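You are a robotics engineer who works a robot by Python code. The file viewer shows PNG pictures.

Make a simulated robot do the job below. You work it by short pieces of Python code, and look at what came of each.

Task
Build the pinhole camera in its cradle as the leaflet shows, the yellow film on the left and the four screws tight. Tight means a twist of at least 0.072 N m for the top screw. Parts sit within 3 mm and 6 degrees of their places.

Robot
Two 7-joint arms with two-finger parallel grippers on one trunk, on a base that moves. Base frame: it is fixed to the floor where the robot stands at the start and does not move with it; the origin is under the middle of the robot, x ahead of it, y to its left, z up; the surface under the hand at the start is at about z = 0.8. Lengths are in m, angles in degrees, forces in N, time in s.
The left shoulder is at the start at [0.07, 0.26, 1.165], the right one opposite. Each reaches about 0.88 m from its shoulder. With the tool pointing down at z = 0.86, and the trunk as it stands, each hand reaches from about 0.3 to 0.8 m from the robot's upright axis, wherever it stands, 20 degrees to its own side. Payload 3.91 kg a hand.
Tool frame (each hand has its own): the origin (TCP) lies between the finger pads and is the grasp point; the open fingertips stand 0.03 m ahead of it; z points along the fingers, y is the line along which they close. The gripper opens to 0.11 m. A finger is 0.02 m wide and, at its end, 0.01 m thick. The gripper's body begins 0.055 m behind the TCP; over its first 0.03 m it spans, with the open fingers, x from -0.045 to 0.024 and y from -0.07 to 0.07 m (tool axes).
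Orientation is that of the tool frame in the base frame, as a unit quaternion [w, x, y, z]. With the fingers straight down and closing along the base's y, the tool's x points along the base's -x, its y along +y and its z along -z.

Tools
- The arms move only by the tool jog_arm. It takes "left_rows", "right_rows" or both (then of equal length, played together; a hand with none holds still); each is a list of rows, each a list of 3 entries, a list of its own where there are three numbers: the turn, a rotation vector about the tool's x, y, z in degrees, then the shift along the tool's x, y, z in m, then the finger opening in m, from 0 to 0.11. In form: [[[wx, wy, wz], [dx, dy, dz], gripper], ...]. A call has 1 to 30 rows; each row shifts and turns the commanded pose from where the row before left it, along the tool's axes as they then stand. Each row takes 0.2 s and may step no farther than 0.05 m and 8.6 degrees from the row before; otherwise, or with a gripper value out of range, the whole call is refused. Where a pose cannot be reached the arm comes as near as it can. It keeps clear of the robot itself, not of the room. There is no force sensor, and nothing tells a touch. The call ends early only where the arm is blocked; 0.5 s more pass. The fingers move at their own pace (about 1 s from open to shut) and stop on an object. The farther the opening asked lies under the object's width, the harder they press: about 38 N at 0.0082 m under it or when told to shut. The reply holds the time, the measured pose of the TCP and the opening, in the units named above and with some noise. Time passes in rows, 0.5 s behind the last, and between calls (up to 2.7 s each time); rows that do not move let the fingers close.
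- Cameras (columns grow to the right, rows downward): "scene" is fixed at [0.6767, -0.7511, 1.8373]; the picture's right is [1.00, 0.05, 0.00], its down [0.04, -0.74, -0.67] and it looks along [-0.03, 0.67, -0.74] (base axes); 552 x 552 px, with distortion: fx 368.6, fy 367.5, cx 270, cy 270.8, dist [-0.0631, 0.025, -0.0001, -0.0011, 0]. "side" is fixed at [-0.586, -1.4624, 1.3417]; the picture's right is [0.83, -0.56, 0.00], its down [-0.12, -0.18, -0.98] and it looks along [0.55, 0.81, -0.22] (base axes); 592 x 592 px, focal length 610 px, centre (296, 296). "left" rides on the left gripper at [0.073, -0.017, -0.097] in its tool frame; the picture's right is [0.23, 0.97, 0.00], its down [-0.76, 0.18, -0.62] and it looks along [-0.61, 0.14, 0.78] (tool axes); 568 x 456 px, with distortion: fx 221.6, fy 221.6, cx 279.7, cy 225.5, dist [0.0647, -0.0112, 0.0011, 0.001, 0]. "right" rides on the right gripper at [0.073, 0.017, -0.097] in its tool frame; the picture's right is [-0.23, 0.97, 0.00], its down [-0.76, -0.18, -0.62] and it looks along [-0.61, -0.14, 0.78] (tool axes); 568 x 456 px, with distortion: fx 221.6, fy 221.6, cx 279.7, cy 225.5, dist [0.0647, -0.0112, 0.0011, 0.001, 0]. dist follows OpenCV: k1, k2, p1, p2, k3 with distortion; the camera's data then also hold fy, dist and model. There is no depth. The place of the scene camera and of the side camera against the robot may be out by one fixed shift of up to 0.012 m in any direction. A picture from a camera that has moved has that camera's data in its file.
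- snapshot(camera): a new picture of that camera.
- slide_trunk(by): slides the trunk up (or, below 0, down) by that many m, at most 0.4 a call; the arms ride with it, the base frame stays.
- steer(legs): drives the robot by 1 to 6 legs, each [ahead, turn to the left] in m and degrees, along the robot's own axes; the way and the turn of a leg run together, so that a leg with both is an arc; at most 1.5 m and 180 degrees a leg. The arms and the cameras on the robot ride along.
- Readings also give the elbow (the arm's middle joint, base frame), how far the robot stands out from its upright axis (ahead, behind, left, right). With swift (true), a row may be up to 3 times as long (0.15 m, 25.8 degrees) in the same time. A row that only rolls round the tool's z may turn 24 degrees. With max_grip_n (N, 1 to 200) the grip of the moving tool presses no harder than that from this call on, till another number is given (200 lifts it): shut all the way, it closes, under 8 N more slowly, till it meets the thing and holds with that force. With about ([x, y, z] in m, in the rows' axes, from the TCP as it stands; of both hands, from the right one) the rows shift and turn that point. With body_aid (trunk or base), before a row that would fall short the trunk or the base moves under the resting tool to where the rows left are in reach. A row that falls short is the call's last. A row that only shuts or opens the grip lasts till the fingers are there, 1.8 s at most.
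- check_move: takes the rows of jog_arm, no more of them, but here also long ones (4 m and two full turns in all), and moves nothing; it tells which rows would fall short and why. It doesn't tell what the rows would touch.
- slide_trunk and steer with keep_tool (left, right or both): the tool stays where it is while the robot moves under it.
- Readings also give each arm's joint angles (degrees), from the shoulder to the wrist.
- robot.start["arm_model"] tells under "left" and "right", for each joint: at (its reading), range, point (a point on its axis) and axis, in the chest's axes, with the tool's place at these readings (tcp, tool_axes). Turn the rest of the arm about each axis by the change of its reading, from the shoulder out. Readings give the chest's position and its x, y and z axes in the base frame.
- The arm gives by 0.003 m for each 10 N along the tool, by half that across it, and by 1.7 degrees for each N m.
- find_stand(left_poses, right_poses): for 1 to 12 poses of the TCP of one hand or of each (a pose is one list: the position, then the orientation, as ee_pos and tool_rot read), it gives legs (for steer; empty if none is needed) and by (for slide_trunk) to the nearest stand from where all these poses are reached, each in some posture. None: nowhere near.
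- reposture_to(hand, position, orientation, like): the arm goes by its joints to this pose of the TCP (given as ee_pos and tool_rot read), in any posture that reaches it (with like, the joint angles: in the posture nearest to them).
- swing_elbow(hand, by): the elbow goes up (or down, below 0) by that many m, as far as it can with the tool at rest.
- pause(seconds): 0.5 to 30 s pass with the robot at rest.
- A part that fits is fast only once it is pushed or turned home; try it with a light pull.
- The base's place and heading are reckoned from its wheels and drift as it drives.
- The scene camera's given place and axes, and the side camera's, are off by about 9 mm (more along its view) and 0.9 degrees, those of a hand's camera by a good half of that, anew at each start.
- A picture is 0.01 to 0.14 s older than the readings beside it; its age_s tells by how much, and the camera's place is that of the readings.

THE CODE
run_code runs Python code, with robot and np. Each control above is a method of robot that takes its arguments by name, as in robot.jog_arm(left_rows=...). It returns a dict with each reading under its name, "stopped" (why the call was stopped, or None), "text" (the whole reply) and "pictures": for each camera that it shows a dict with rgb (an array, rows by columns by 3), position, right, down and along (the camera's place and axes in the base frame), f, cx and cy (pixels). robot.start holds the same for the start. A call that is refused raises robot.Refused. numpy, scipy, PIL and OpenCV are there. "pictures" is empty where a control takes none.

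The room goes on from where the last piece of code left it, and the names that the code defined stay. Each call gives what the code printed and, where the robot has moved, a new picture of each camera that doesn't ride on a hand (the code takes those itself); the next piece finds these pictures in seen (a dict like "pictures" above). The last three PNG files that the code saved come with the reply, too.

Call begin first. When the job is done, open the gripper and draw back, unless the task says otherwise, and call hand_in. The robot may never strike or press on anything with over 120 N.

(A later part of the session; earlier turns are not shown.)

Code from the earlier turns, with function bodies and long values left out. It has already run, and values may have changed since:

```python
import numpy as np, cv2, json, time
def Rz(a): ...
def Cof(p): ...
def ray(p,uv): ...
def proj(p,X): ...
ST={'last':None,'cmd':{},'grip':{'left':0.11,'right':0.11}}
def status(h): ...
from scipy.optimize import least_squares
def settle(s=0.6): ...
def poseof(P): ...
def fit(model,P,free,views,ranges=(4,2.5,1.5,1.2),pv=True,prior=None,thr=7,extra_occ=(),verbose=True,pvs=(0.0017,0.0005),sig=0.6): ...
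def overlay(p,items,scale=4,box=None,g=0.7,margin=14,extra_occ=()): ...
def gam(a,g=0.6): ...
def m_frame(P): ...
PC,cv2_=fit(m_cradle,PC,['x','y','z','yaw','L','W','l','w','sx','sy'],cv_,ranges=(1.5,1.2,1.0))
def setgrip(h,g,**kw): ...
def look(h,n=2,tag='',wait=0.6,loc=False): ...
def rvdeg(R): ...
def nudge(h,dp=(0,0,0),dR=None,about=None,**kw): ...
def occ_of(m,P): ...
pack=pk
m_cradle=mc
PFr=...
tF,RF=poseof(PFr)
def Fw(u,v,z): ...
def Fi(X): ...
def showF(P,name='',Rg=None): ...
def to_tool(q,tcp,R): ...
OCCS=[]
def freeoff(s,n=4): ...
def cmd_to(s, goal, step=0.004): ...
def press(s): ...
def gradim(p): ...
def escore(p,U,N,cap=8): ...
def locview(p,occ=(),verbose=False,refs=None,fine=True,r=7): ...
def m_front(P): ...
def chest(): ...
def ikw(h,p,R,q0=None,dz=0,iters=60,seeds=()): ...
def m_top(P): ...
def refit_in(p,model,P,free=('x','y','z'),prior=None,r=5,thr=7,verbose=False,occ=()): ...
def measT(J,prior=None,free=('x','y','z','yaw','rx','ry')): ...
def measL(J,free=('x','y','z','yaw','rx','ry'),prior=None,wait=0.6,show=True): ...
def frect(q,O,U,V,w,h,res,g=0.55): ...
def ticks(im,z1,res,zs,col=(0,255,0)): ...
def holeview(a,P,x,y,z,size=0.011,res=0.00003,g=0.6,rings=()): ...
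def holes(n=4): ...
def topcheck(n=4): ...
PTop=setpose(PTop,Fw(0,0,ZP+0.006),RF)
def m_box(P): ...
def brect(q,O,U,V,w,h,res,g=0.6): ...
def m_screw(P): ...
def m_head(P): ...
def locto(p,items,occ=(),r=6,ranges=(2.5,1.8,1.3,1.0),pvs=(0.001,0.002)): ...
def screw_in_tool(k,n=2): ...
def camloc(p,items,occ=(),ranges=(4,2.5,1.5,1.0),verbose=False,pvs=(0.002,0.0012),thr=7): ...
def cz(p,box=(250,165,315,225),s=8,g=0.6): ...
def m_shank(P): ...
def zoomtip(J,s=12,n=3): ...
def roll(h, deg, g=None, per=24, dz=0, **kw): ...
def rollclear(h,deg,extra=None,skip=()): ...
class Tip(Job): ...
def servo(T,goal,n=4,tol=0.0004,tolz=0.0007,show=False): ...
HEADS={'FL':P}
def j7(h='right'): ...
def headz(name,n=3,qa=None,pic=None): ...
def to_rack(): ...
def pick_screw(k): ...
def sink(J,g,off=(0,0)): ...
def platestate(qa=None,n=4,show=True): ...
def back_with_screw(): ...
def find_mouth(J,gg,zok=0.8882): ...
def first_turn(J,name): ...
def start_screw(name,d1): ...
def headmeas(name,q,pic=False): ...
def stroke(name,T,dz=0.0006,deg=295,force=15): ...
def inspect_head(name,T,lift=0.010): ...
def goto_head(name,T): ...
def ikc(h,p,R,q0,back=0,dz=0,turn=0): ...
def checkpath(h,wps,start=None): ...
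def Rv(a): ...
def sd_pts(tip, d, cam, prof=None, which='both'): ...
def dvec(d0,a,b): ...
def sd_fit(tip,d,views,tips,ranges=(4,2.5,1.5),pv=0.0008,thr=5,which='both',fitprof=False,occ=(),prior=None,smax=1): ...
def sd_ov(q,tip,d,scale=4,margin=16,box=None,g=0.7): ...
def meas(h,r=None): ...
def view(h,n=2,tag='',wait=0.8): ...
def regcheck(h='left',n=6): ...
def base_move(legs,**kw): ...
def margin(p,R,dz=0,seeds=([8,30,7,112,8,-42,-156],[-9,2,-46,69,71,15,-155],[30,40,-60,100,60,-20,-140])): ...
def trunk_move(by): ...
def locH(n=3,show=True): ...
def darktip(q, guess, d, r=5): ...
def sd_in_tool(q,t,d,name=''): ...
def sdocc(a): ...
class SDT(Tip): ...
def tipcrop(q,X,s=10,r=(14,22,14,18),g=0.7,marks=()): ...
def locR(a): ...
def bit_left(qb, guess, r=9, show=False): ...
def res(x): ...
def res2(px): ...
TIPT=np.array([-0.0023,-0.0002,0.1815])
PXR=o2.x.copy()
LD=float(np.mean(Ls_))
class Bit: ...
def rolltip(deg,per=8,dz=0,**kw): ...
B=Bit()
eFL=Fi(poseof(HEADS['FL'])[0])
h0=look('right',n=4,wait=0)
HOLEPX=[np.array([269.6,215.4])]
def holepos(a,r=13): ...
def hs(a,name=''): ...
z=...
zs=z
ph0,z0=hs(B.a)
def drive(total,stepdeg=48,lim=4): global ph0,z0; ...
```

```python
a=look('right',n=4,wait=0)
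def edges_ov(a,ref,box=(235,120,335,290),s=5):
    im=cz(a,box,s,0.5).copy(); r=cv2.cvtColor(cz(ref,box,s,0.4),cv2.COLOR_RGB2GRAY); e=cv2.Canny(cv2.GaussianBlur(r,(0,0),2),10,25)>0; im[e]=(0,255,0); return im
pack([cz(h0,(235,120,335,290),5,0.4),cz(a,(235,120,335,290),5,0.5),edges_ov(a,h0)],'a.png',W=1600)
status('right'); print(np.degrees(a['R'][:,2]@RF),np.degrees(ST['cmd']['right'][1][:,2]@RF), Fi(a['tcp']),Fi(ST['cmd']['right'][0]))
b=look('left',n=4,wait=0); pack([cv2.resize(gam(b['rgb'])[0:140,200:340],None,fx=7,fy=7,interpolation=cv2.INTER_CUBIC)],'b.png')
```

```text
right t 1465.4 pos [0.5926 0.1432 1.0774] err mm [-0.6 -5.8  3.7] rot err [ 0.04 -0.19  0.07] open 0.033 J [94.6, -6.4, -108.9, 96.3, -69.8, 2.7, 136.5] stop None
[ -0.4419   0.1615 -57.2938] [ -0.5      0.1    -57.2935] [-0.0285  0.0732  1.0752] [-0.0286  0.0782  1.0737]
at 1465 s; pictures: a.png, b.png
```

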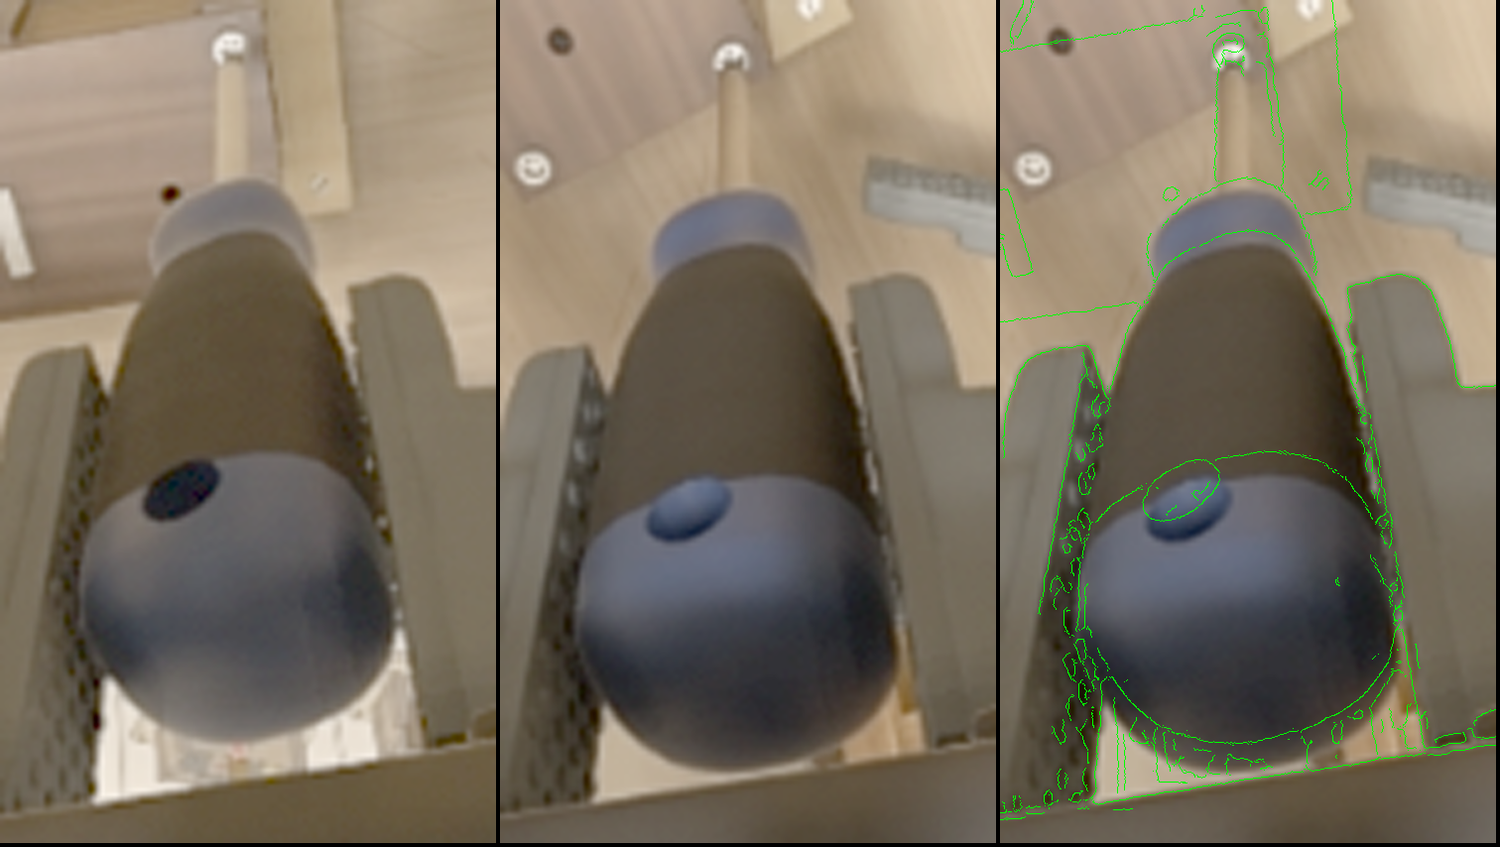

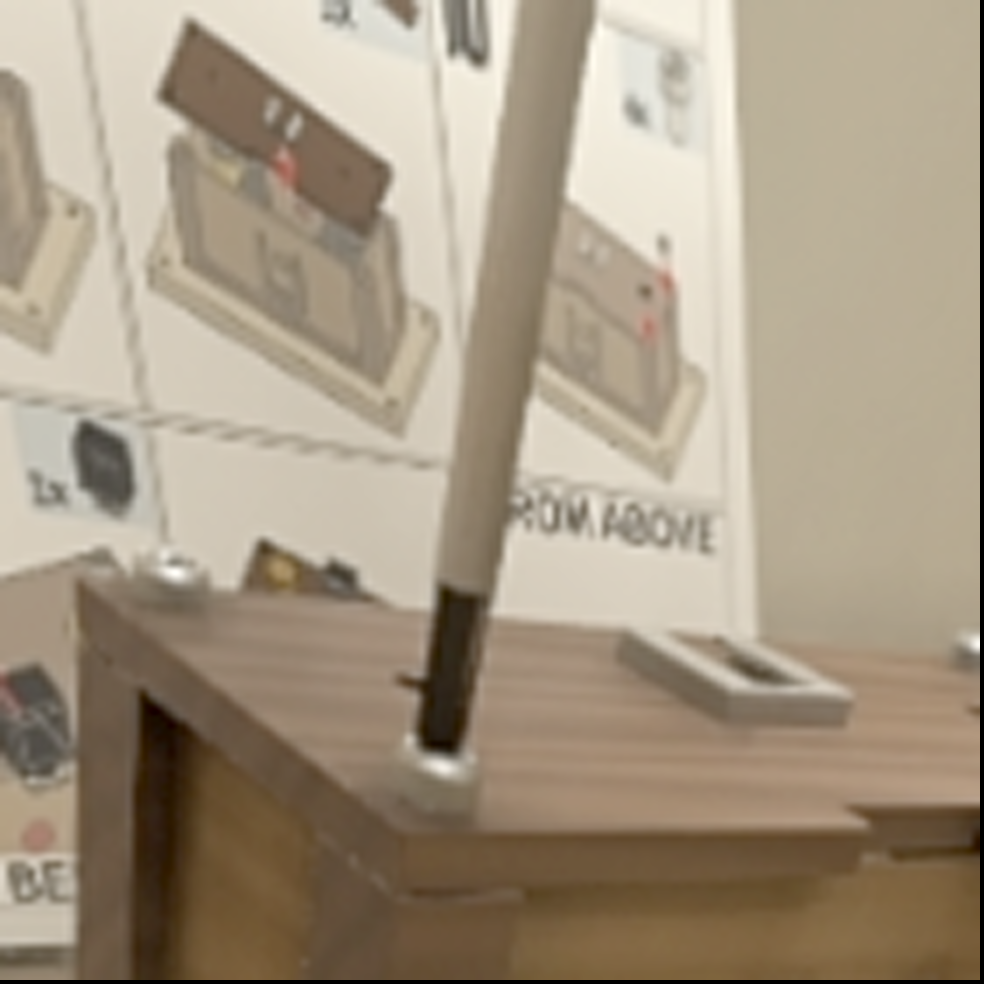

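```python
def recal(targets,show=True):
    global PXR
    D=[]
    for tg in targets:
        if tg is not None and abs(tg-j7())>3: roll('right',tg-j7())
        a=look('right',n=2,wait=0.5); b=look('left',n=2,wait=0); q=locR(a); qb=locview(b,[sdocc(q)]+[occ_of(m_head,P) for P in HEADS.values()])
        e,tp_,wd=bit_left(qb,q['tcp']+q['R']@TIPT); D.append((q,qb,tp_))
    def solve(px,q,qb,tp_):
        return least_squares(lambda X:np.r_[proj(q,X)-px,proj(qb,X-q['R'][:,2]*LD)-tp_],q['tcp']+q['R']@TIPT,x_scale=0.001)
    n=len(D)
    def res(x):
        return np.concatenate([np.r_[proj(q,x[2+3*i:5+3*i])-x[:2],proj(qb,x[2+3*i:5+3*i]-q['R'][:,2]*LD)-tp_] for i,(q,qb,tp_) in enumerate(D)]+[(x[:2]-PXR)/5])
    o=least_squares(res,np.r_[PXR,np.concatenate([q['tcp']+q['R']@TIPT for q,_,_ in D])],x_scale=np.r_[1,1,np.ones(3*n)*0.001])
    PXR=o.x[:2].copy(); Xs=o.x[2:].reshape(-1,3); tt=np.array([q['R'].T@(X-q['tcp']) for (q,_,_),X in zip(D,Xs)])
    at=to_tool(D[0][0],D[0][0]['tcp'],D[0][0]['R']); d=ray(at,PXR); zt=np.median(tt[:,2]); TIPT[:]=at['position']+d*(zt-at['position'][2])/d[2]
    print('PXR',PXR.round(2),'max res',np.abs(o.fun).max().round(2),'z',(tt[:,2]*1000).round(1),'TIPT',(TIPT*1000).round(2)); return D
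setgrip('right',0.0,max_grip_n=30); nudge('right',(0,0,0.012),step=0.003)
b0=look('left',n=4); a0=look('right',n=4,wait=0)
D=recal([None,45,-50,-150]); B.hist=[]; B.meas(n=4); hs(B.a)
qb=B.qb; P,_=fit(m_head,HEADS['FL'],['x','y','z'],[B.q,qb],pv=False,extra_occ=[sdocc(B.q)],ranges=(1.5,1.2,1),thr=4,prior=dict(x=0.0003,y=0.0003)); showF(P)
pack(B.pics('FL')+[overlay(qb,[(m_head,P)],12,margin=10)]+[cz(B.a,(235,160,335,280),4,0.4)],'a.png')
```

```text
PXR [280.85 131.87] max res 0.43 z [179.9 178.9 178.9 180. ] TIPT [ -2.67  -0.44 179.42]
 tip [-26.46  74.86 910.  ] res 0.26 vis-cmd [ 1.   -3.7   3.78] tilt [0.05 0.45] w 3.1 J7 -148.5 open 0.0321
    handle roll -6.4  axial -15.34  px [272.6 222.4] area 196
fit n [20, 26] med px 0.338
  x=593.00(0.22)  y=147.02(0.20)  z=899.21(0.17)
 F u,v,z mm [-28.48  76.27 899.21] rot [0. 0. 0.]
at 1475 s; pictures: scene, side, a.png
```

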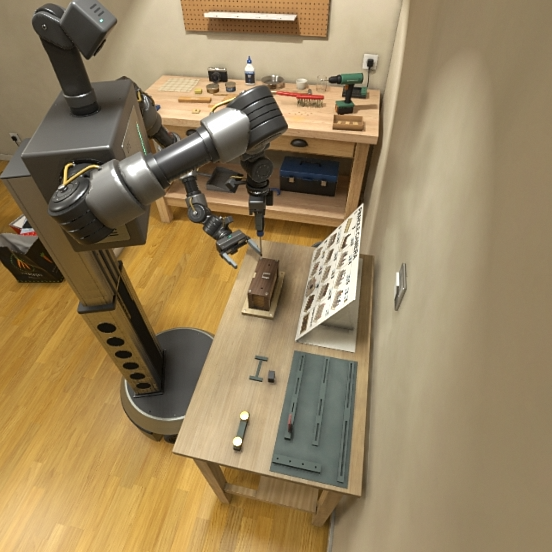

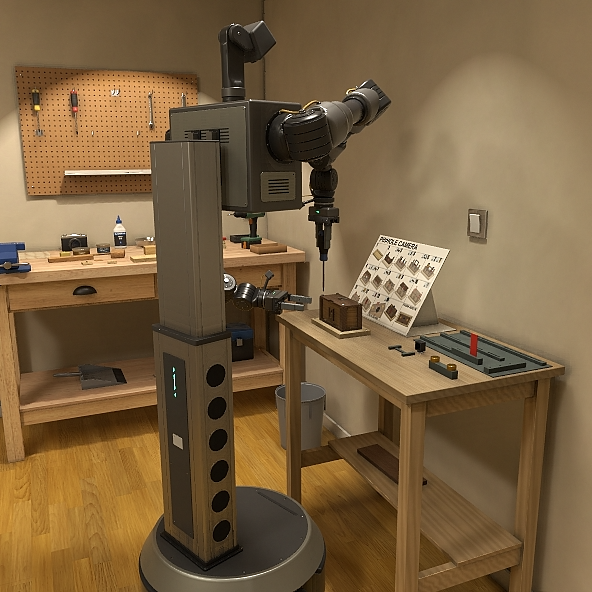

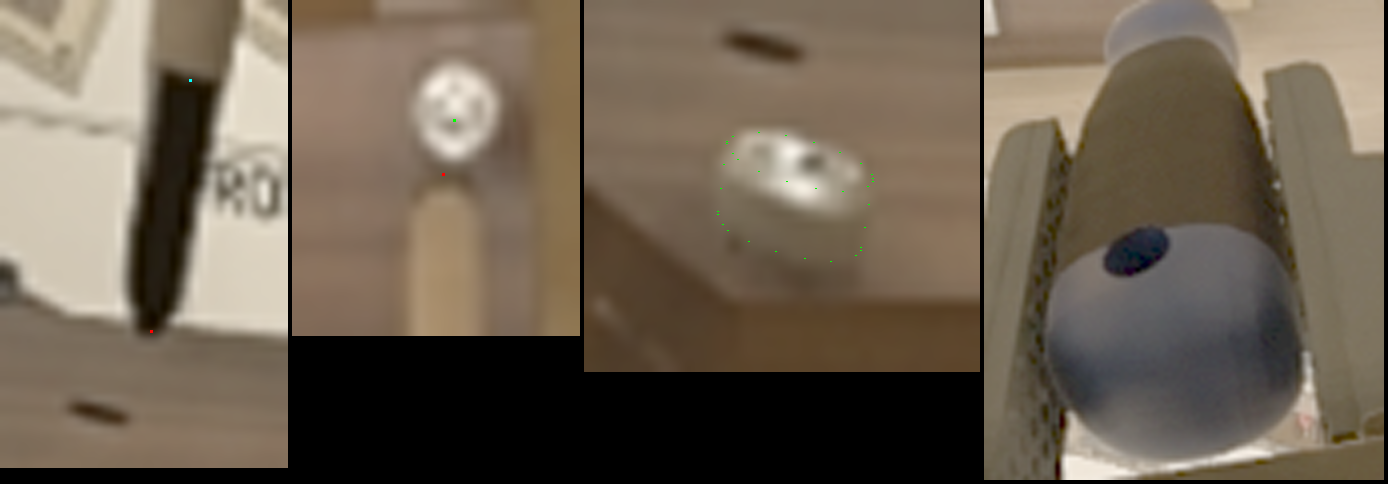

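```python
HEADS['FL']=P
def engage(name,push=0.003):
    e=Fi(poseof(HEADS[name])[0]); B.hist=B.hist[-1:]
    servo(B,e+[0,0,0.002],6,show=True); freeoff(B,3)
    cmd_to(B,e+[0,0,-0.0015]); B.meas(); print('   press %.2f'%(press(B)*1000))
    if B.e[2]>e[2]-0.0006 and press(B)>0.0007: print('not in the recess'); return False
    cmd_to(B,e+[0,0,-0.003-push]); B.meas(); print('   press %.2f'%(press(B)*1000)); return True
ok=engage('FL')
if ok:
    setgrip('right',0.0,max_grip_n=8); B.meas(); print(drive(200,40))
pack(B.pics('FL')+[cz(B.a,(235,160,335,280),4,0.4)],'a.png')
```

```text
tip [-27.66  75.92 900.51] res 0.26 vis-cmd [ 1.82 -4.05  3.08] tilt [0.11 0.51] w 3.4 J7 -148.6 open 0.0321
 tip [-28.48  75.85 901.09] res 0.18 vis-cmd [ 1.41 -4.3   3.31] tilt [0.04 0.44] w 3.4 J7 -148.4 open 0.0321
 tip [-28.53  75.89 900.96] res 0.21 vis-cmd [ 1.36 -4.4   3.14] tilt [0.04 0.43] w 3.4 J7 -148.4 open 0.0321
 tip [-29.01  76.12 897.66] res 0.32 vis-cmd [ 1.01 -4.4   3.12] tilt [0.07 0.29] w 3.7 J7 -148.4 open 0.0321
   press -0.05
 tip [-29.09  76.16 897.44] res 0.20 vis-cmd [ 0.93 -4.36  7.4 ] tilt [0.07 0.16] w 3.5 J7 -149.8 open 0.0321
   press 4.22
 tip [-29.23  76.26 897.54] res 0.17 vis-cmd [ 0.79 -4.26  7.5 ] tilt [0.02 0.52] w 3.5 J7 -150.2 open 0.0327
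   start handle roll -6.4  axial -15.44  px [272.6 222.5] area 185
 tip [-29.02  76.27 897.4 ] res 0.43 vis-cmd [ 0.99 -4.25  7.45] tilt [0.09 0.48] w 4.8 J7 -113.3 open 0.0327
    handle roll -5.9  axial -15.34  px [272.8 222.3] area 188
   turned 40 press 4.27
 tip [-27.98  75.6  896.21] res 0.45 vis-cmd [ 2.04 -4.92  6.35] tilt [0.14 0.54] w 4.2 J7 -75.9 open 0.0327
    handle roll -5.7  axial -15.48  px [272.9 222.5] area 188
   turned 80 press 3.17
 tip [-29.21  76.44 896.41] res 0.76 vis-cmd [ 0.81 -4.08  6.64] tilt [0.39 0.41] w 4.5 J7 -38.1 open 0.0327
    handle roll -5.6  axial -15.51  px [273.  222.5] area 190
   turned 120 press 3.47
 tip [-28.99  76.3  896.39] res 0.18 vis-cmd [ 1.03 -4.22  6.71] tilt [0.05 0.31] w 4.4 J7 1.9 open 0.0326
    handle roll -5.0  axial -15.48  px [273.2 222.4] area 178
   turned 160 press 3.53
 tip [-29.08  76.45 896.2 ] res 0.76 vis-cmd [ 0.94 -4.07  6.6 ] tilt [0.12 0.28] w 3.8 J7 42.6 open 0.0326
    handle roll -5.3  axial -15.62  px [273.1 222.6] area 184
   turned 200 press 3.43
(200, False)
at 1491 s; pictures: scene, side, a.png
```

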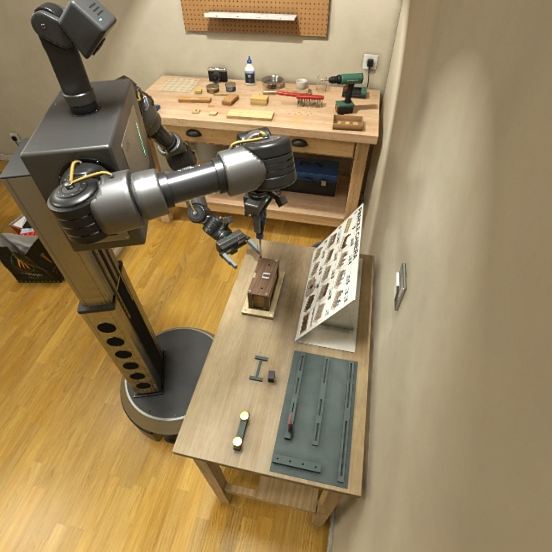

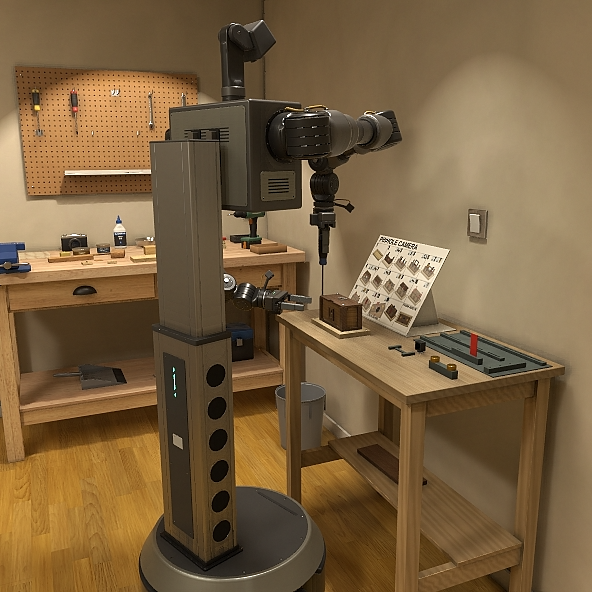

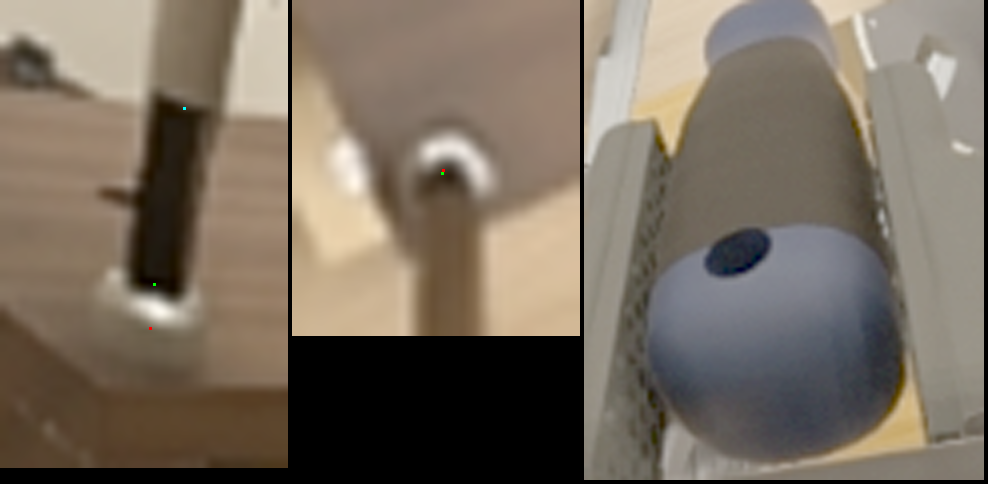

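```python
print(drive(120,24))
pack(B.pics('FL')+[cz(B.a,(235,160,335,280),4,0.4)],'a.png')
```

```text
start handle roll -5.3  axial -15.62  px [273.1 222.6] area 184
 tip [-29.24  76.31 896.09] res 0.50 vis-cmd [ 0.79 -4.21  6.54] tilt [0.05 0.41] w 5.0 J7 66.7 open 0.0326
    handle roll -5.2  axial -15.64  px [273.1 222.6] area 187
   turned 24 press 3.37
 tip [-28.81  75.84 896.03] res 0.72 vis-cmd [ 1.22 -4.69  6.54] tilt [0.48 0.17] w 4.7 J7 91.5 open 0.0326
    handle roll -4.8  axial -17.27  px [273.2 224.7] area 123
   turned 48 press 3.36
 tip [-28.64  75.72 895.84] res 0.31 vis-cmd [ 1.39 -4.81  6.41] tilt [0.   0.31] w 3.6 J7 115.5 open 0.0326
    handle roll -5.1  axial -15.58  px [273.2 222.5] area 190
   turned 72 press 3.24
 tip [-29.43  76.36 895.96] res 0.98 vis-cmd [ 0.6  -4.17  6.58] tilt [0.08 0.33] w 4.2 J7 139.2 open 0.0326
    handle roll -6.2  axial -17.92  px [272.5 225.7] area 100
   turned 96 press 3.41
 tip [-29.79  76.68 895.9 ] res 0.80 vis-cmd [ 0.24 -3.84  6.57] tilt [0.27 0.68] w 5.0 J7 162.7 open 0.0326
    handle roll -6.7  axial -17.77  px [272.3 225.6] area 111
   turned 120 press 3.40
(120, False)
at 1499 s; pictures: scene, side, a.png
```

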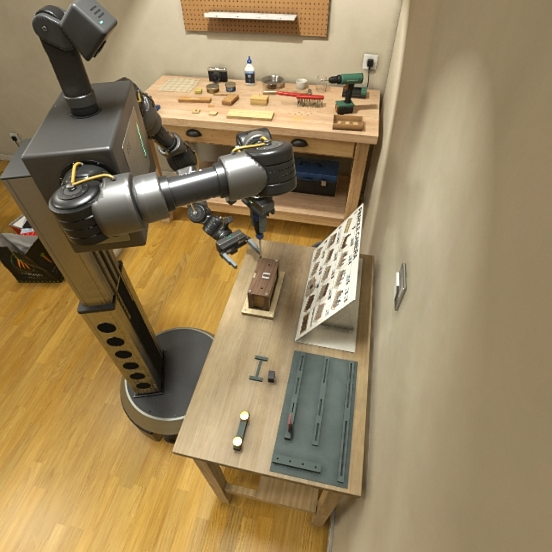

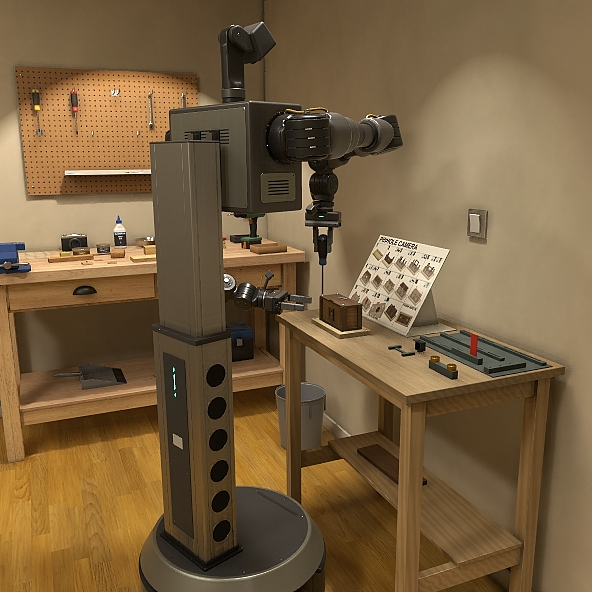

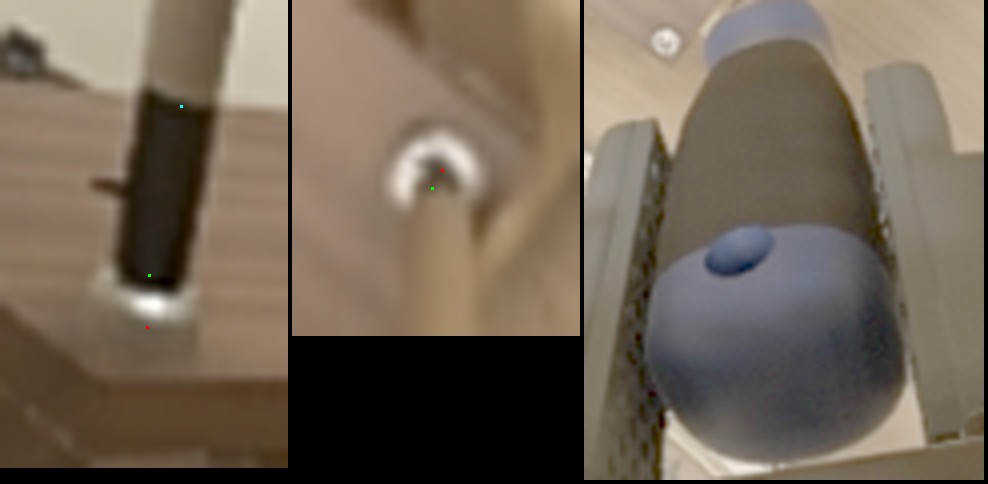

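```python
def rewind(name,deg=270):
    setgrip('right',0.0,max_grip_n=25); nudge('right',(0,0,0.010),step=0.003); rolltip(-deg); B.hist=[]; B.meas(n=3)
    P,_=fit(m_head,HEADS[name],['x','y','z'],[B.q,B.qb],pv=False,extra_occ=[sdocc(B.q)],ranges=(1.5,1.2,1),thr=4,prior=dict(x=0.0003,y=0.0003),verbose=False); showF(P); HEADS[name]=P
    return overlay(B.qb,[(m_head,P)],12,margin=10)
im=rewind('FL',275)
ok=engage('FL')
if ok:
    setgrip('right',0.0,max_grip_n=8); B.meas(); print(drive(120,20))
pack([im]+B.pics('FL')+[cz(B.a,(235,160,335,280),4,0.4)],'a.png')
```

```text
tip [-29.02  75.86 903.96] res 0.07 vis-cmd [ 1.   -4.67  4.64] tilt [0.13 0.44] w 4.5 J7 -105.5 open 0.0322
 F u,v,z mm [-28.53  76.25 898.89] rot [0. 0. 0.]
 tip [-28.91  76.37 901.06] res 0.10 vis-cmd [ 0.62 -4.55  4.8 ] tilt [0.1  0.44] w 4.8 J7 -105.6 open 0.0322
 tip [-28.79  76.41 901.1 ] res 0.11 vis-cmd [ 0.55 -4.45  4.93] tilt [0.11 0.43] w 4.8 J7 -105.6 open 0.0322
 tip [-29.01  76.66 897.52] res 0.11 vis-cmd [ 0.24 -4.15  4.93] tilt [0.28 0.53] w 5.0 J7 -105.8 open 0.0322
   press 0.14
 tip [-29.49  76.97 896.03] res 0.12 vis-cmd [-0.24 -3.83  7.93] tilt [0.31 0.75] w 5.1 J7 -106.2 open 0.0322
   press 3.14
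 tip [-29.29  76.84 895.92] res 0.18 vis-cmd [-0.04 -3.97  7.82] tilt [0.45 0.31] w 5.2 J7 -105.7 open 0.0327
   start handle roll -4.5  axial -15.51  px [273.5 222.4] area 200
 tip [-28.79  76.29 895.75] res 0.29 vis-cmd [ 0.46 -4.52  7.69] tilt [-0.12  0.47] w 5.0 J7 -87.7 open 0.0327
    handle roll -4.5  axial -15.77  px [273.5 222.7] area 190
   turned 20 press 2.90
 tip [-28.11  75.72 895.48] res 0.28 vis-cmd [ 1.14 -5.09  7.47] tilt [-0.22  0.41] w 3.9 J7 -69.1 open 0.0327
    handle roll -4.4  axial -15.78  px [273.5 222.7] area 184
   turned 40 press 2.68
 tip [-28.5   76.56 895.64] res 0.10 vis-cmd [ 0.75 -4.24  7.68] tilt [0.01 0.51] w 3.6 J7 -50.8 open 0.0327
    handle roll -4.2  axial -15.58  px [273.6 222.4] area 189
   turned 60 press 2.89
 tip [-28.59  76.38 895.57] res 0.10 vis-cmd [ 0.66 -4.43  7.65] tilt [0.41 0.41] w 4.7 J7 -31.6 open 0.0327
    handle roll -3.9  axial -15.58  px [273.8 222.4] area 188
   turned 80 press 2.86
 tip [-28.2   76.12 895.47] res 0.09 vis-cmd [ 1.05 -4.68  7.59] tilt [0.17 0.18] w 5.0 J7 -12.1 open 0.0327
    handle roll -3.8  axial -15.55  px [273.8 222.3] area 185
   turned 100 press 2.80
 tip [-28.47  75.97 895.5 ] res 0.03 vis-cmd [ 0.78 -4.84  7.67] tilt [0.14 0.12] w 4.3 J7 6.9 open 0.0327
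    handle roll -3.9  axial -15.58  px [273.8 222.4] area 183
   turned 120 press 2.88
(120, False)
at 1523 s; pictures: scene, side, a.png
```

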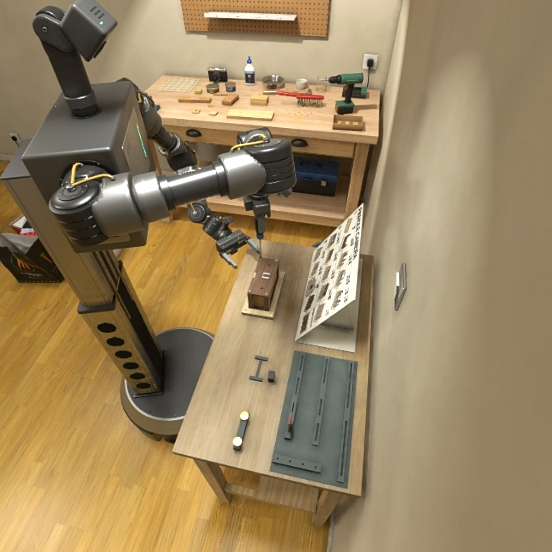

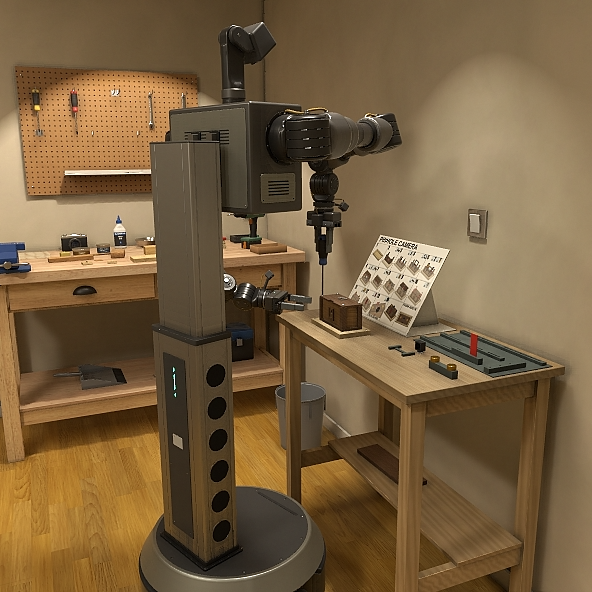

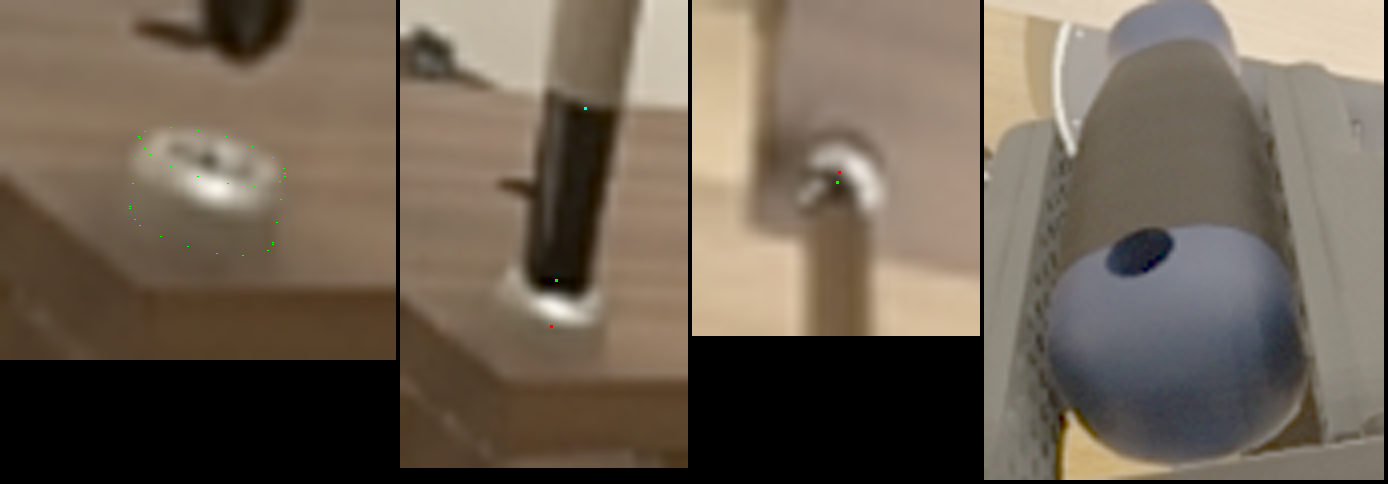

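```python
def yawlag():
    d=B.q['R']@ST['cmd']['right'][1].T; d2=B.a['R']@ST['cmd']['right'][1].T
    return round(rvdeg(d)[2],2),round(rvdeg(d2)[2],2)
def drive(total,stepdeg=48,lim=4,rise=0.0007):
    done=0; ph0,z0=hs(B.a,'start'); zmin=B.e[2]; log=[]
    while done<total-1 and j7()<166-stepdeg:
        rolltip(stepdeg,dz=0.0008*stepdeg/360); done+=stepdeg; B.meas(show=False); ph,z,px,n=holepos(B.a)
        print('turned %d J7 %.0f tip %s res %.1f press %.2f open %.4f | handle roll %.1f axial %.1f area %d | yaw lag vis/read %s'%(done,j7(),(B.e*1000).round(2),B.res,press(B)*1000,ST['last']['right_opening'],ph,z,n,tuple(map(float,yawlag()))))
        if ph-ph0<-lim: print('HANDLE SLIPPED',round(ph-ph0,1)); return done,'slip'
        if B.e[2]>zmin+rise: print('BIT RODE UP'); return done,'cam'
        zmin=min(zmin,B.e[2])
    return done,None
print(drive(160,16))
pack(B.pics('FL')+[cz(B.a,(235,160,335,280),4,0.4)],'a.png')
```

```text
start handle roll -3.9  axial -15.58  px [273.8 222.4] area 183
turned 16 J7 23 tip [-28.82  76.4  895.63] res 0.1 press 3.05 open 0.0327 | handle roll -4.2 axial -15.8 area 184 | yaw lag vis/read (0.3, 0.06)
turned 32 J7 40 tip [-28.68  76.56 895.6 ] res 0.3 press 3.05 open 0.0327 | handle roll -4.4 axial -15.8 area 186 | yaw lag vis/read (0.29, 0.07)
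turned 48 J7 55 tip [-28.32  76.13 895.39] res 0.2 press 2.88 open 0.0324 | handle roll -4.5 axial -15.8 area 183 | yaw lag vis/read (0.45, 0.32)
turned 64 J7 72 tip [-28.56  76.15 895.53] res 0.3 press 3.05 open 0.0324 | handle roll -4.6 axial -15.8 area 187 | yaw lag vis/read (0.15, -0.14)
turned 80 J7 88 tip [-28.42  75.89 895.42] res 0.5 press 2.98 open 0.0324 | handle roll -5.6 axial -16.9 area 144 | yaw lag vis/read (0.48, 0.2)
turned 96 J7 104 tip [-28.83  75.72 895.49] res 0.0 press 3.08 open 0.0324 | handle roll -6.0 axial -17.6 area 124 | yaw lag vis/read (0.27, 0.26)
turned 112 J7 121 tip [-29.01  76.45 895.62] res 0.3 press 3.24 open 0.0324 | handle roll -2.7 axial -16.0 area 176 | yaw lag vis/read (0.38, 0.28)
turned 128 J7 136 tip [-28.78  76.47 895.38] res 0.6 press 3.04 open 0.0324 | handle roll -6.8 axial -7.9 area 282 | yaw lag vis/read (0.69, 0.46)
turned 144 J7 152 tip [-28.81  76.38 895.42] res 0.4 press 3.12 open 0.0328 | handle roll 8.9 axial -8.6 area 93 | yaw lag vis/read (0.61, 0.38)
(144, None)
at 1535 s; pictures: scene, side, a.png
```

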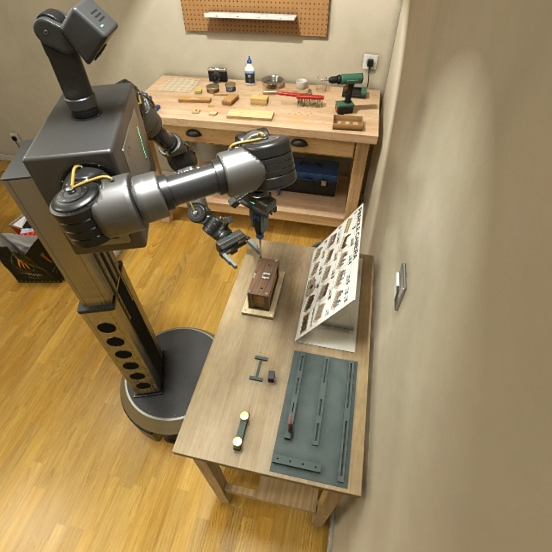

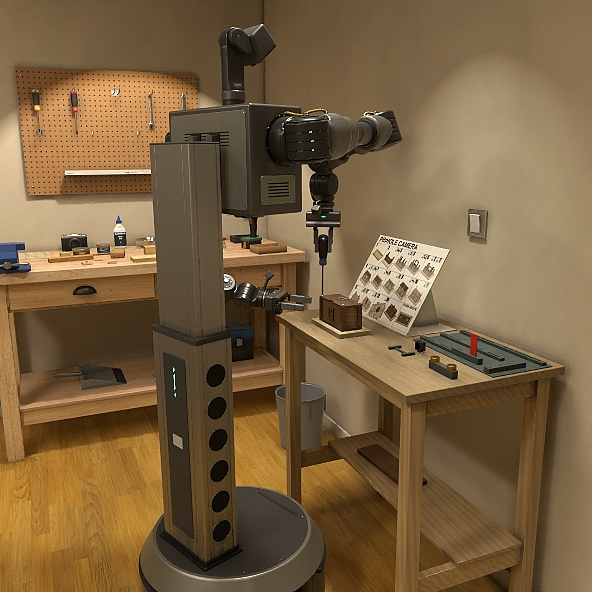

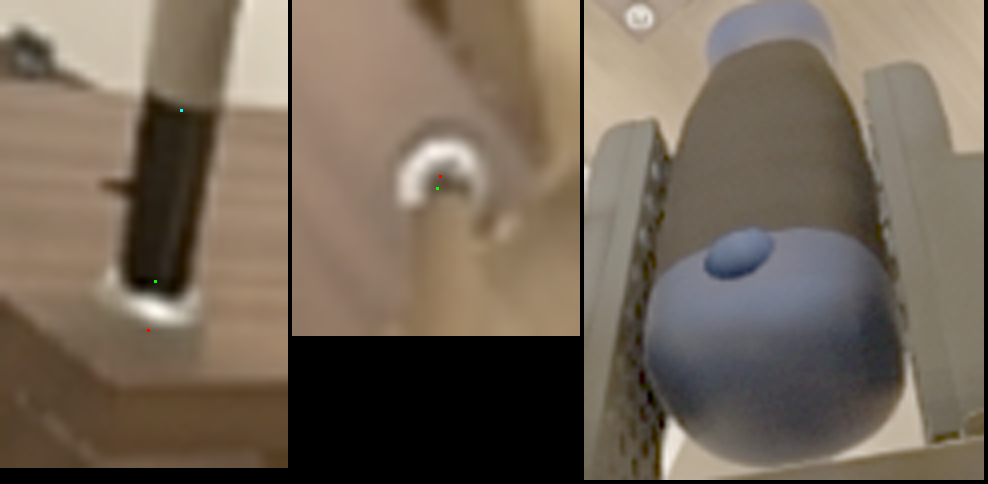

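```python
def lag(n=14):
    settle(0.5); Rs=[];Js=[];ims=[]
    for i in range(n):
        r=robot.snapshot(camera='right'); Rs.append(Cof(r['pictures']['right'])); ims.append(r['pictures']['right']['rgb'].astype(float))
    for i in range(4): settle(0.5); Js.append(ST['last']['right_joint angles'])
    rv=np.array([rvdeg(R@Rs[0].T) for R in Rs]); a=look('right',n=6,wait=0); q=locR(a)
    qc=locto(a,[(m_cradle,PC)],[sdocc(a),occ_of(m_top,PTop),occ_of(m_frame,PFr)]+[occ_of(*o) for o in OCCS],r=7,pvs=(0.003,0.005))
    Rc=ST['cmd']['right'][1]
    print('read %.2f (sd %.2f)'%(rvdeg(a['R']@Rc.T)[2],rv[:,2].std()),'vs plate %.2f'%rvdeg(q['R']@Rc.T)[2],'vs cradle %.2f'%rvdeg(qc['R']@Rc.T)[2],'J',np.mean(Js,0).round(2))
    return a
aL0=lag()
setgrip('right',0.0,max_grip_n=25); nudge('right',(0,0,0.0035),step=0.002); aL1=lag()
nudge('right',(0,0,0.006),step=0.003); aL2=lag()
nudge('right',(0,0,0.008),step=0.004); aL3=lag(); b=look('left',n=6,wait=0)
pack([cz(aL3,(265,108,299,142),14,1.3),cz(b,(245,90,279,124),14,1.0)],'a.png')
```

```text
read 0.30 (sd 0.00) vs plate 0.56 vs cradle 0.24 J [  96.2    -6.6  -109.     96.6   -69.3     4.4   152.25]
read 0.35 (sd 0.00) vs plate 0.69 vs cradle 0.33 J [  96.3   -6.8 -108.8   97.   -69.7    4.2  152.6]
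read 0.27 (sd 0.00) vs plate 0.55 vs cradle 0.22 J [  96.9   -6.5 -108.3   97.5  -70.     4.5  153. ]
read 0.24 (sd 0.00) vs plate 0.51 vs cradle 0.25 J [  97.6   -6.2 -107.6   98.   -70.5    5.2  153.2]
at 1549 s; pictures: scene, side, a.png
```

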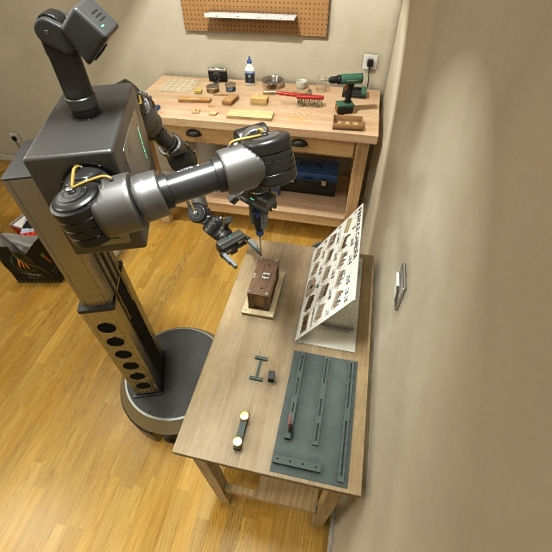

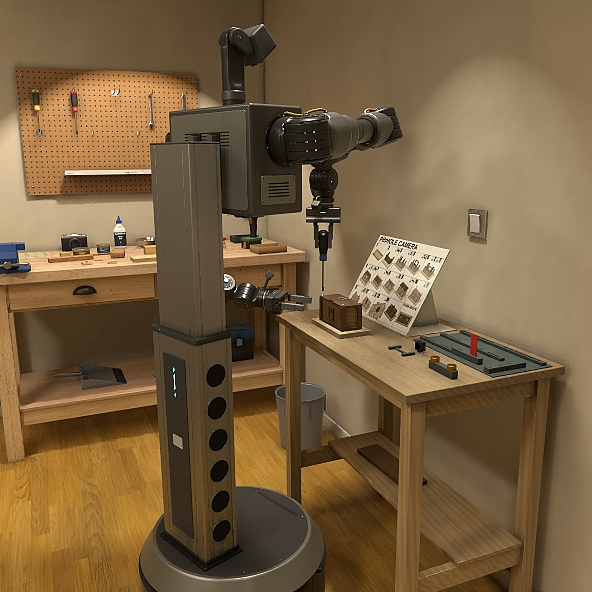

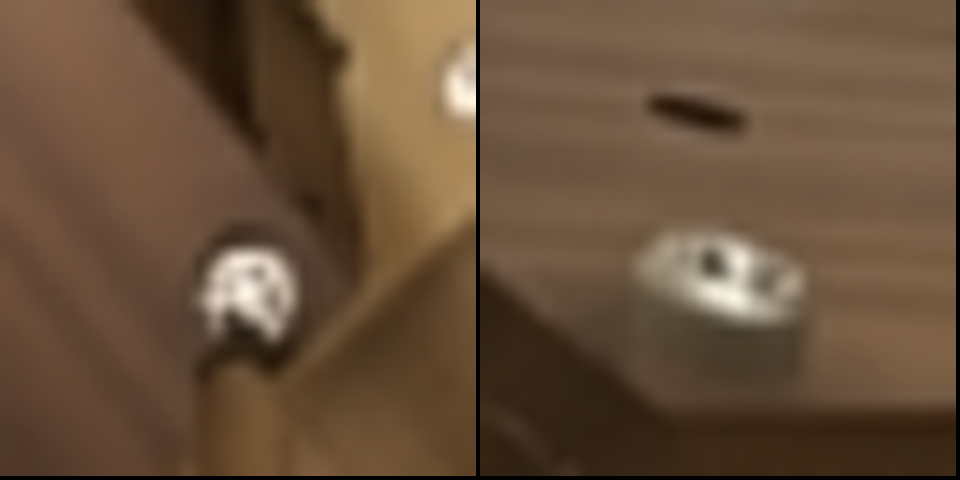

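```python
def make_ring(a,c=(271,218)):
    I=cv2.GaussianBlur(np.log(a['rgb'].astype(np.float32).mean(2)+6),(0,0),0.5); r=14; Wn=cv2.resize(I[c[1]-r:c[1]+r+1,c[0]-r:c[0]+r+1],None,fx=8,fy=8,interpolation=cv2.INTER_CUBIC)
    lo=cv2.GaussianBlur(Wn,(0,0),16).min(); hi=np.median(Wn); M=(Wn<lo+0.5*(hi-lo)).astype(np.uint8); cs,_=cv2.findContours(M,cv2.RETR_EXTERNAL,cv2.CHAIN_APPROX_NONE); (x,y),(A,Bb),an=cv2.fitEllipse(max(cs,key=len))
    t=np.linspace(0,2*np.pi,48,endpoint=False); Rm=Rz(an)[:2,:2]; U=np.c_[A/16*np.cos(t),Bb/16*np.sin(t)]@Rm.T; N=np.c_[np.cos(t)/A,np.sin(t)/Bb]@Rm.T; N/=np.linalg.norm(N,axis=1)[:,None]
    return U,N,np.array([(x+.5)/8-.5+c[0]-r,(y+.5)/8-.5+c[1]-r])
RU,RN,c0=make_ring(h0); print(c0,np.ptp(RU,axis=0)); HOLEPX[0]=np.array([273.7,222.6])
def holepos(a,r=9):
    gradim(a); c=HOLEPX[0]; best=(-1,None)
    for dx in np.arange(-r,r+.1,0.5):
        for dy in np.arange(-5,5.1,0.5):
            s=escore(a,RU+c+[dx,dy],RN,6)
            if s>best[0]: best=(s,c+[dx,dy])
    c=best[1]
    for dx in np.arange(-.4,.41,0.1):
        for dy in np.arange(-.4,.41,0.1):
            s=escore(a,RU+c+[dx,dy],RN,12)+1
            if s>best[0]: best=(s,c+[dx,dy])
    px=best[1]; HOLEPX[0]=px; at=to_tool(a,a['tcp'],a['R'])
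    o=least_squares(lambda x:proj(at,np.array([0.0145*np.cos(x[0])-0.0005,0.0145*np.sin(x[0]),x[1]]))-px,[-0.3,-0.012],x_scale=[0.1,0.001])
    return np.degrees(o.x[0]),o.x[1]*1000,px,int(100*(best[0]-1))
for x in(B.a,aL0,aL3): hs(x)
rolltip(-275); B.hist=[]; B.meas(n=3)
HEADS['FL']['z']=0.8984
ok=engage('FL')
if ok:
    setgrip('right',0.0,max_grip_n=8); B.meas(); print(drive(272,16))
pack(B.pics('FL')+[cz(B.a,(235,160,335,280),4,0.4)],'a.png')
```

```text
[271.0235 218.2737] [14.4896 11.6668]
    handle roll -7.9  axial -15.63  px [271.8 223. ] area 67
    handle roll -8.2  axial -15.45  px [271.7 222.8] area 66
    handle roll -8.0  axial -15.39  px [271.8 222.7] area 66
 tip [-27.41  77.05 910.6 ] res 0.33 vis-cmd [ 1.84 -3.75  5.58] tilt [-0.08  0.55] w 4.1 J7 -116.0 open 0.0322
 tip [-28.68  76.23 900.43] res 0.45 vis-cmd [ 1.69 -3.77  5.62] tilt [-0.06  0.56] w 4.7 J7 -116.4 open 0.0322
 tip [-28.51  76.29 897.03] res 0.43 vis-cmd [ 1.78 -3.72  5.73] tilt [0.1  0.57] w 4.7 J7 -116.5 open 0.0322
   press 0.13
 tip [-28.56  76.04 895.45] res 0.43 vis-cmd [ 1.74 -3.97  8.65] tilt [0.17 0.61] w 4.9 J7 -118.0 open 0.0321
   press 3.05
 tip [-28.53  76.02 895.48] res 0.40 vis-cmd [ 1.77 -3.99  8.68] tilt [0.24 0.56] w 4.8 J7 -118.1 open 0.0326
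   start handle roll -4.6  axial -16.22  px [273.4 223.3] area 92
turned 16 J7 -104 tip [-28.3   75.97 895.4 ] res 0.4 press 3.04 open 0.0326 | handle roll -4.4 axial -16.4 area 92 | yaw lag vis/read (1.07, 0.82)
turned 32 J7 -89 tip [-28.24  75.95 895.51] res 0.5 press 3.18 open 0.0326 | handle roll -4.4 axial -16.4 area 93 | yaw lag vis/read (1.05, 1.0)
turned 48 J7 -73 tip [-27.85  75.55 895.31] res 0.2 press 3.02 open 0.0326 | handle roll -4.4 axial -16.5 area 94 | yaw lag vis/read (0.84, 0.78)
turned 64 J7 -59 tip [-28.55  76.21 895.58] res 0.5 press 3.33 open 0.0327 | handle roll -4.4 axial -16.6 area 92 | yaw lag vis/read (0.85, 0.77)
turned 80 J7 -44 tip [-28.15  75.95 895.58] res 1.1 press 3.36 open 0.0330 | handle roll -5.5 axial -17.3 area 96 | yaw lag vis/read (1.41, 1.06)
turned 96 J7 -28 tip [-28.3   75.87 895.53] res 0.8 press 3.34 open 0.0332 | handle roll -7.5 axial -17.4 area 96 | yaw lag vis/read (0.79, 0.66)
turned 112 J7 -12 tip [-28.51  76.25 895.65] res 0.4 press 3.50 open 0.0339 | handle roll -22.7 axial -17.9 area 82 | yaw lag vis/read (0.83, 0.51)
HANDLE SLIPPED -18.1
(112, 'slip')
at 1572 s; pictures: scene, side, a.png
```

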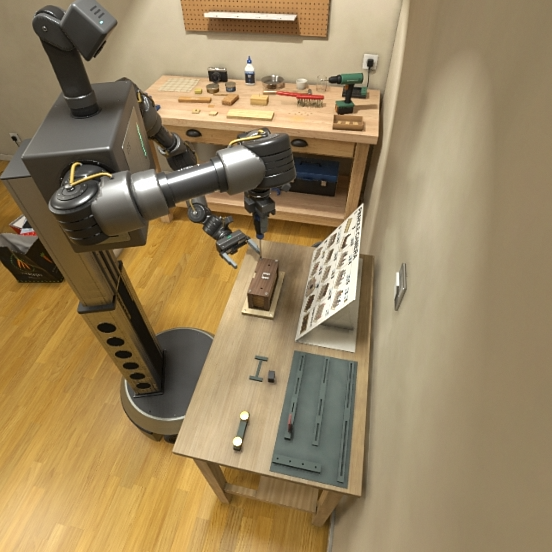

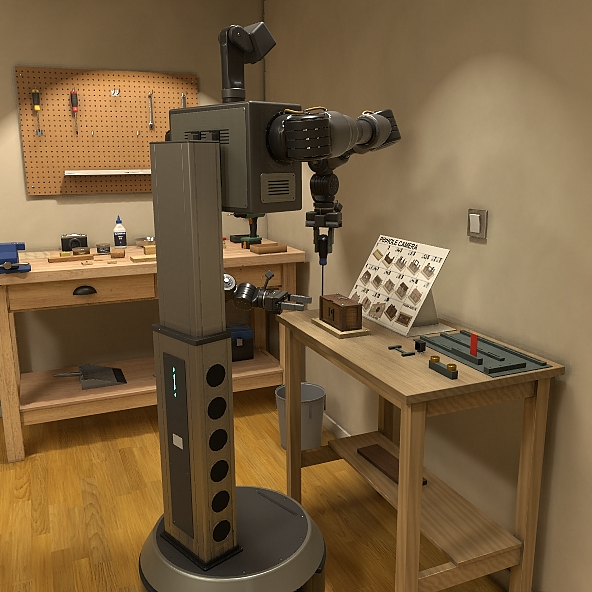

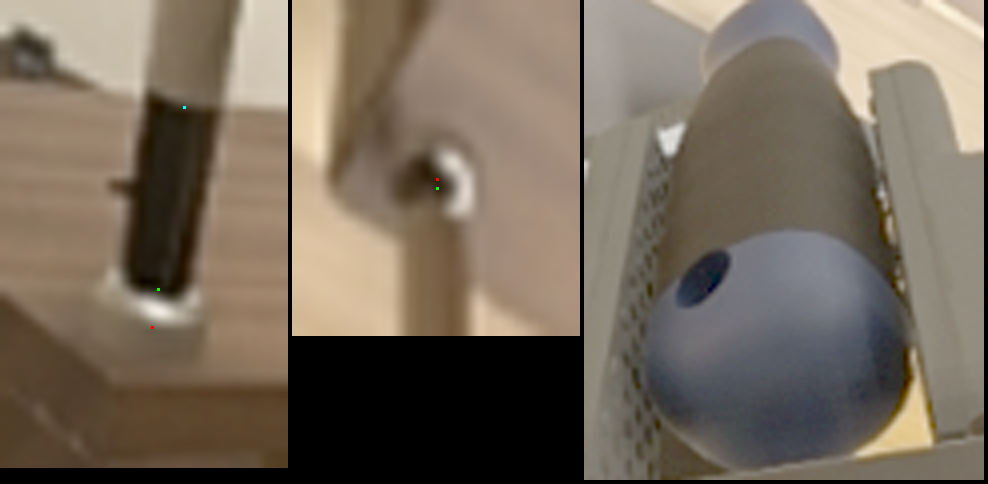

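```python
TIGHT={'FL':'slip at 8 N'}
def lift_out(dz=0.016):
    setgrip('right',0.0,max_grip_n=25); nudge('right',(0,0,dz),step=0.004)
def over(name,h=0.012):
    e=Fi(poseof(HEADS[name])[0]); off=B.off[0]*[1,1,0]; tgt=Fw(e[0],e[1],e[2]+h)-off-[0,0,0.006]
    tc=B.tipcmd(); tgt[2]=max(tgt[2],0.906); zc=max(tc[2],0.909)
    nudge('right',(0,0,zc-tc[2]),step=0.006); nudge('right',np.r_[tgt[:2]-tc[:2],0],step=0.015); nudge('right',(0,0,tgt[2]-zc),step=0.004)
lift_out(); D=recal([None,80,-70,-155]); B.hist=[]; B.meas(); hs(B.a)
over('BL'); B.hist=[]; B.meas(n=3)
P,_=fit(m_head,HEADS['BL'],['x','y','z'],[B.q,B.qb],pv=False,extra_occ=[sdocc(B.q)],ranges=(1.5,1.2,1),thr=4,prior=dict(x=0.0004,y=0.0004)); showF(P)
pack(B.pics('BL')+[overlay(x,[(m_head,P)],12,margin=10) for x in(B.q,B.qb)],'a.png')
```

```text
PXR [281.32 134.86] max res 1.66 z [172.3 172.2 172.6 177.7] TIPT [ -4.03  -0.22 172.45]
 tip [-23.37  75.03 910.37] res 1.66 vis-cmd [ 0.67 -7.29  0.9 ] tilt [-0.2   0.48] w 3.0 J7 -154.0 open 0.0293
    handle roll -28.6  axial -17.04  px [262.8 229.2] area 42
 tip [ 28.94  77.8  909.6 ] res 1.43 vis-cmd [ 2.2  -6.18  3.6 ] tilt [-0.1   0.39] w 3.1 J7 -161.9 open 0.0293
fit n [17, 13] med px 0.472
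  x=648.11(0.31)  y=137.51(0.30)  z=899.96(0.27)
 F u,v,z mm [ 27.44  76.66 899.96] rot [0. 0. 0.]
at 1584 s; pictures: scene, side, a.png
```

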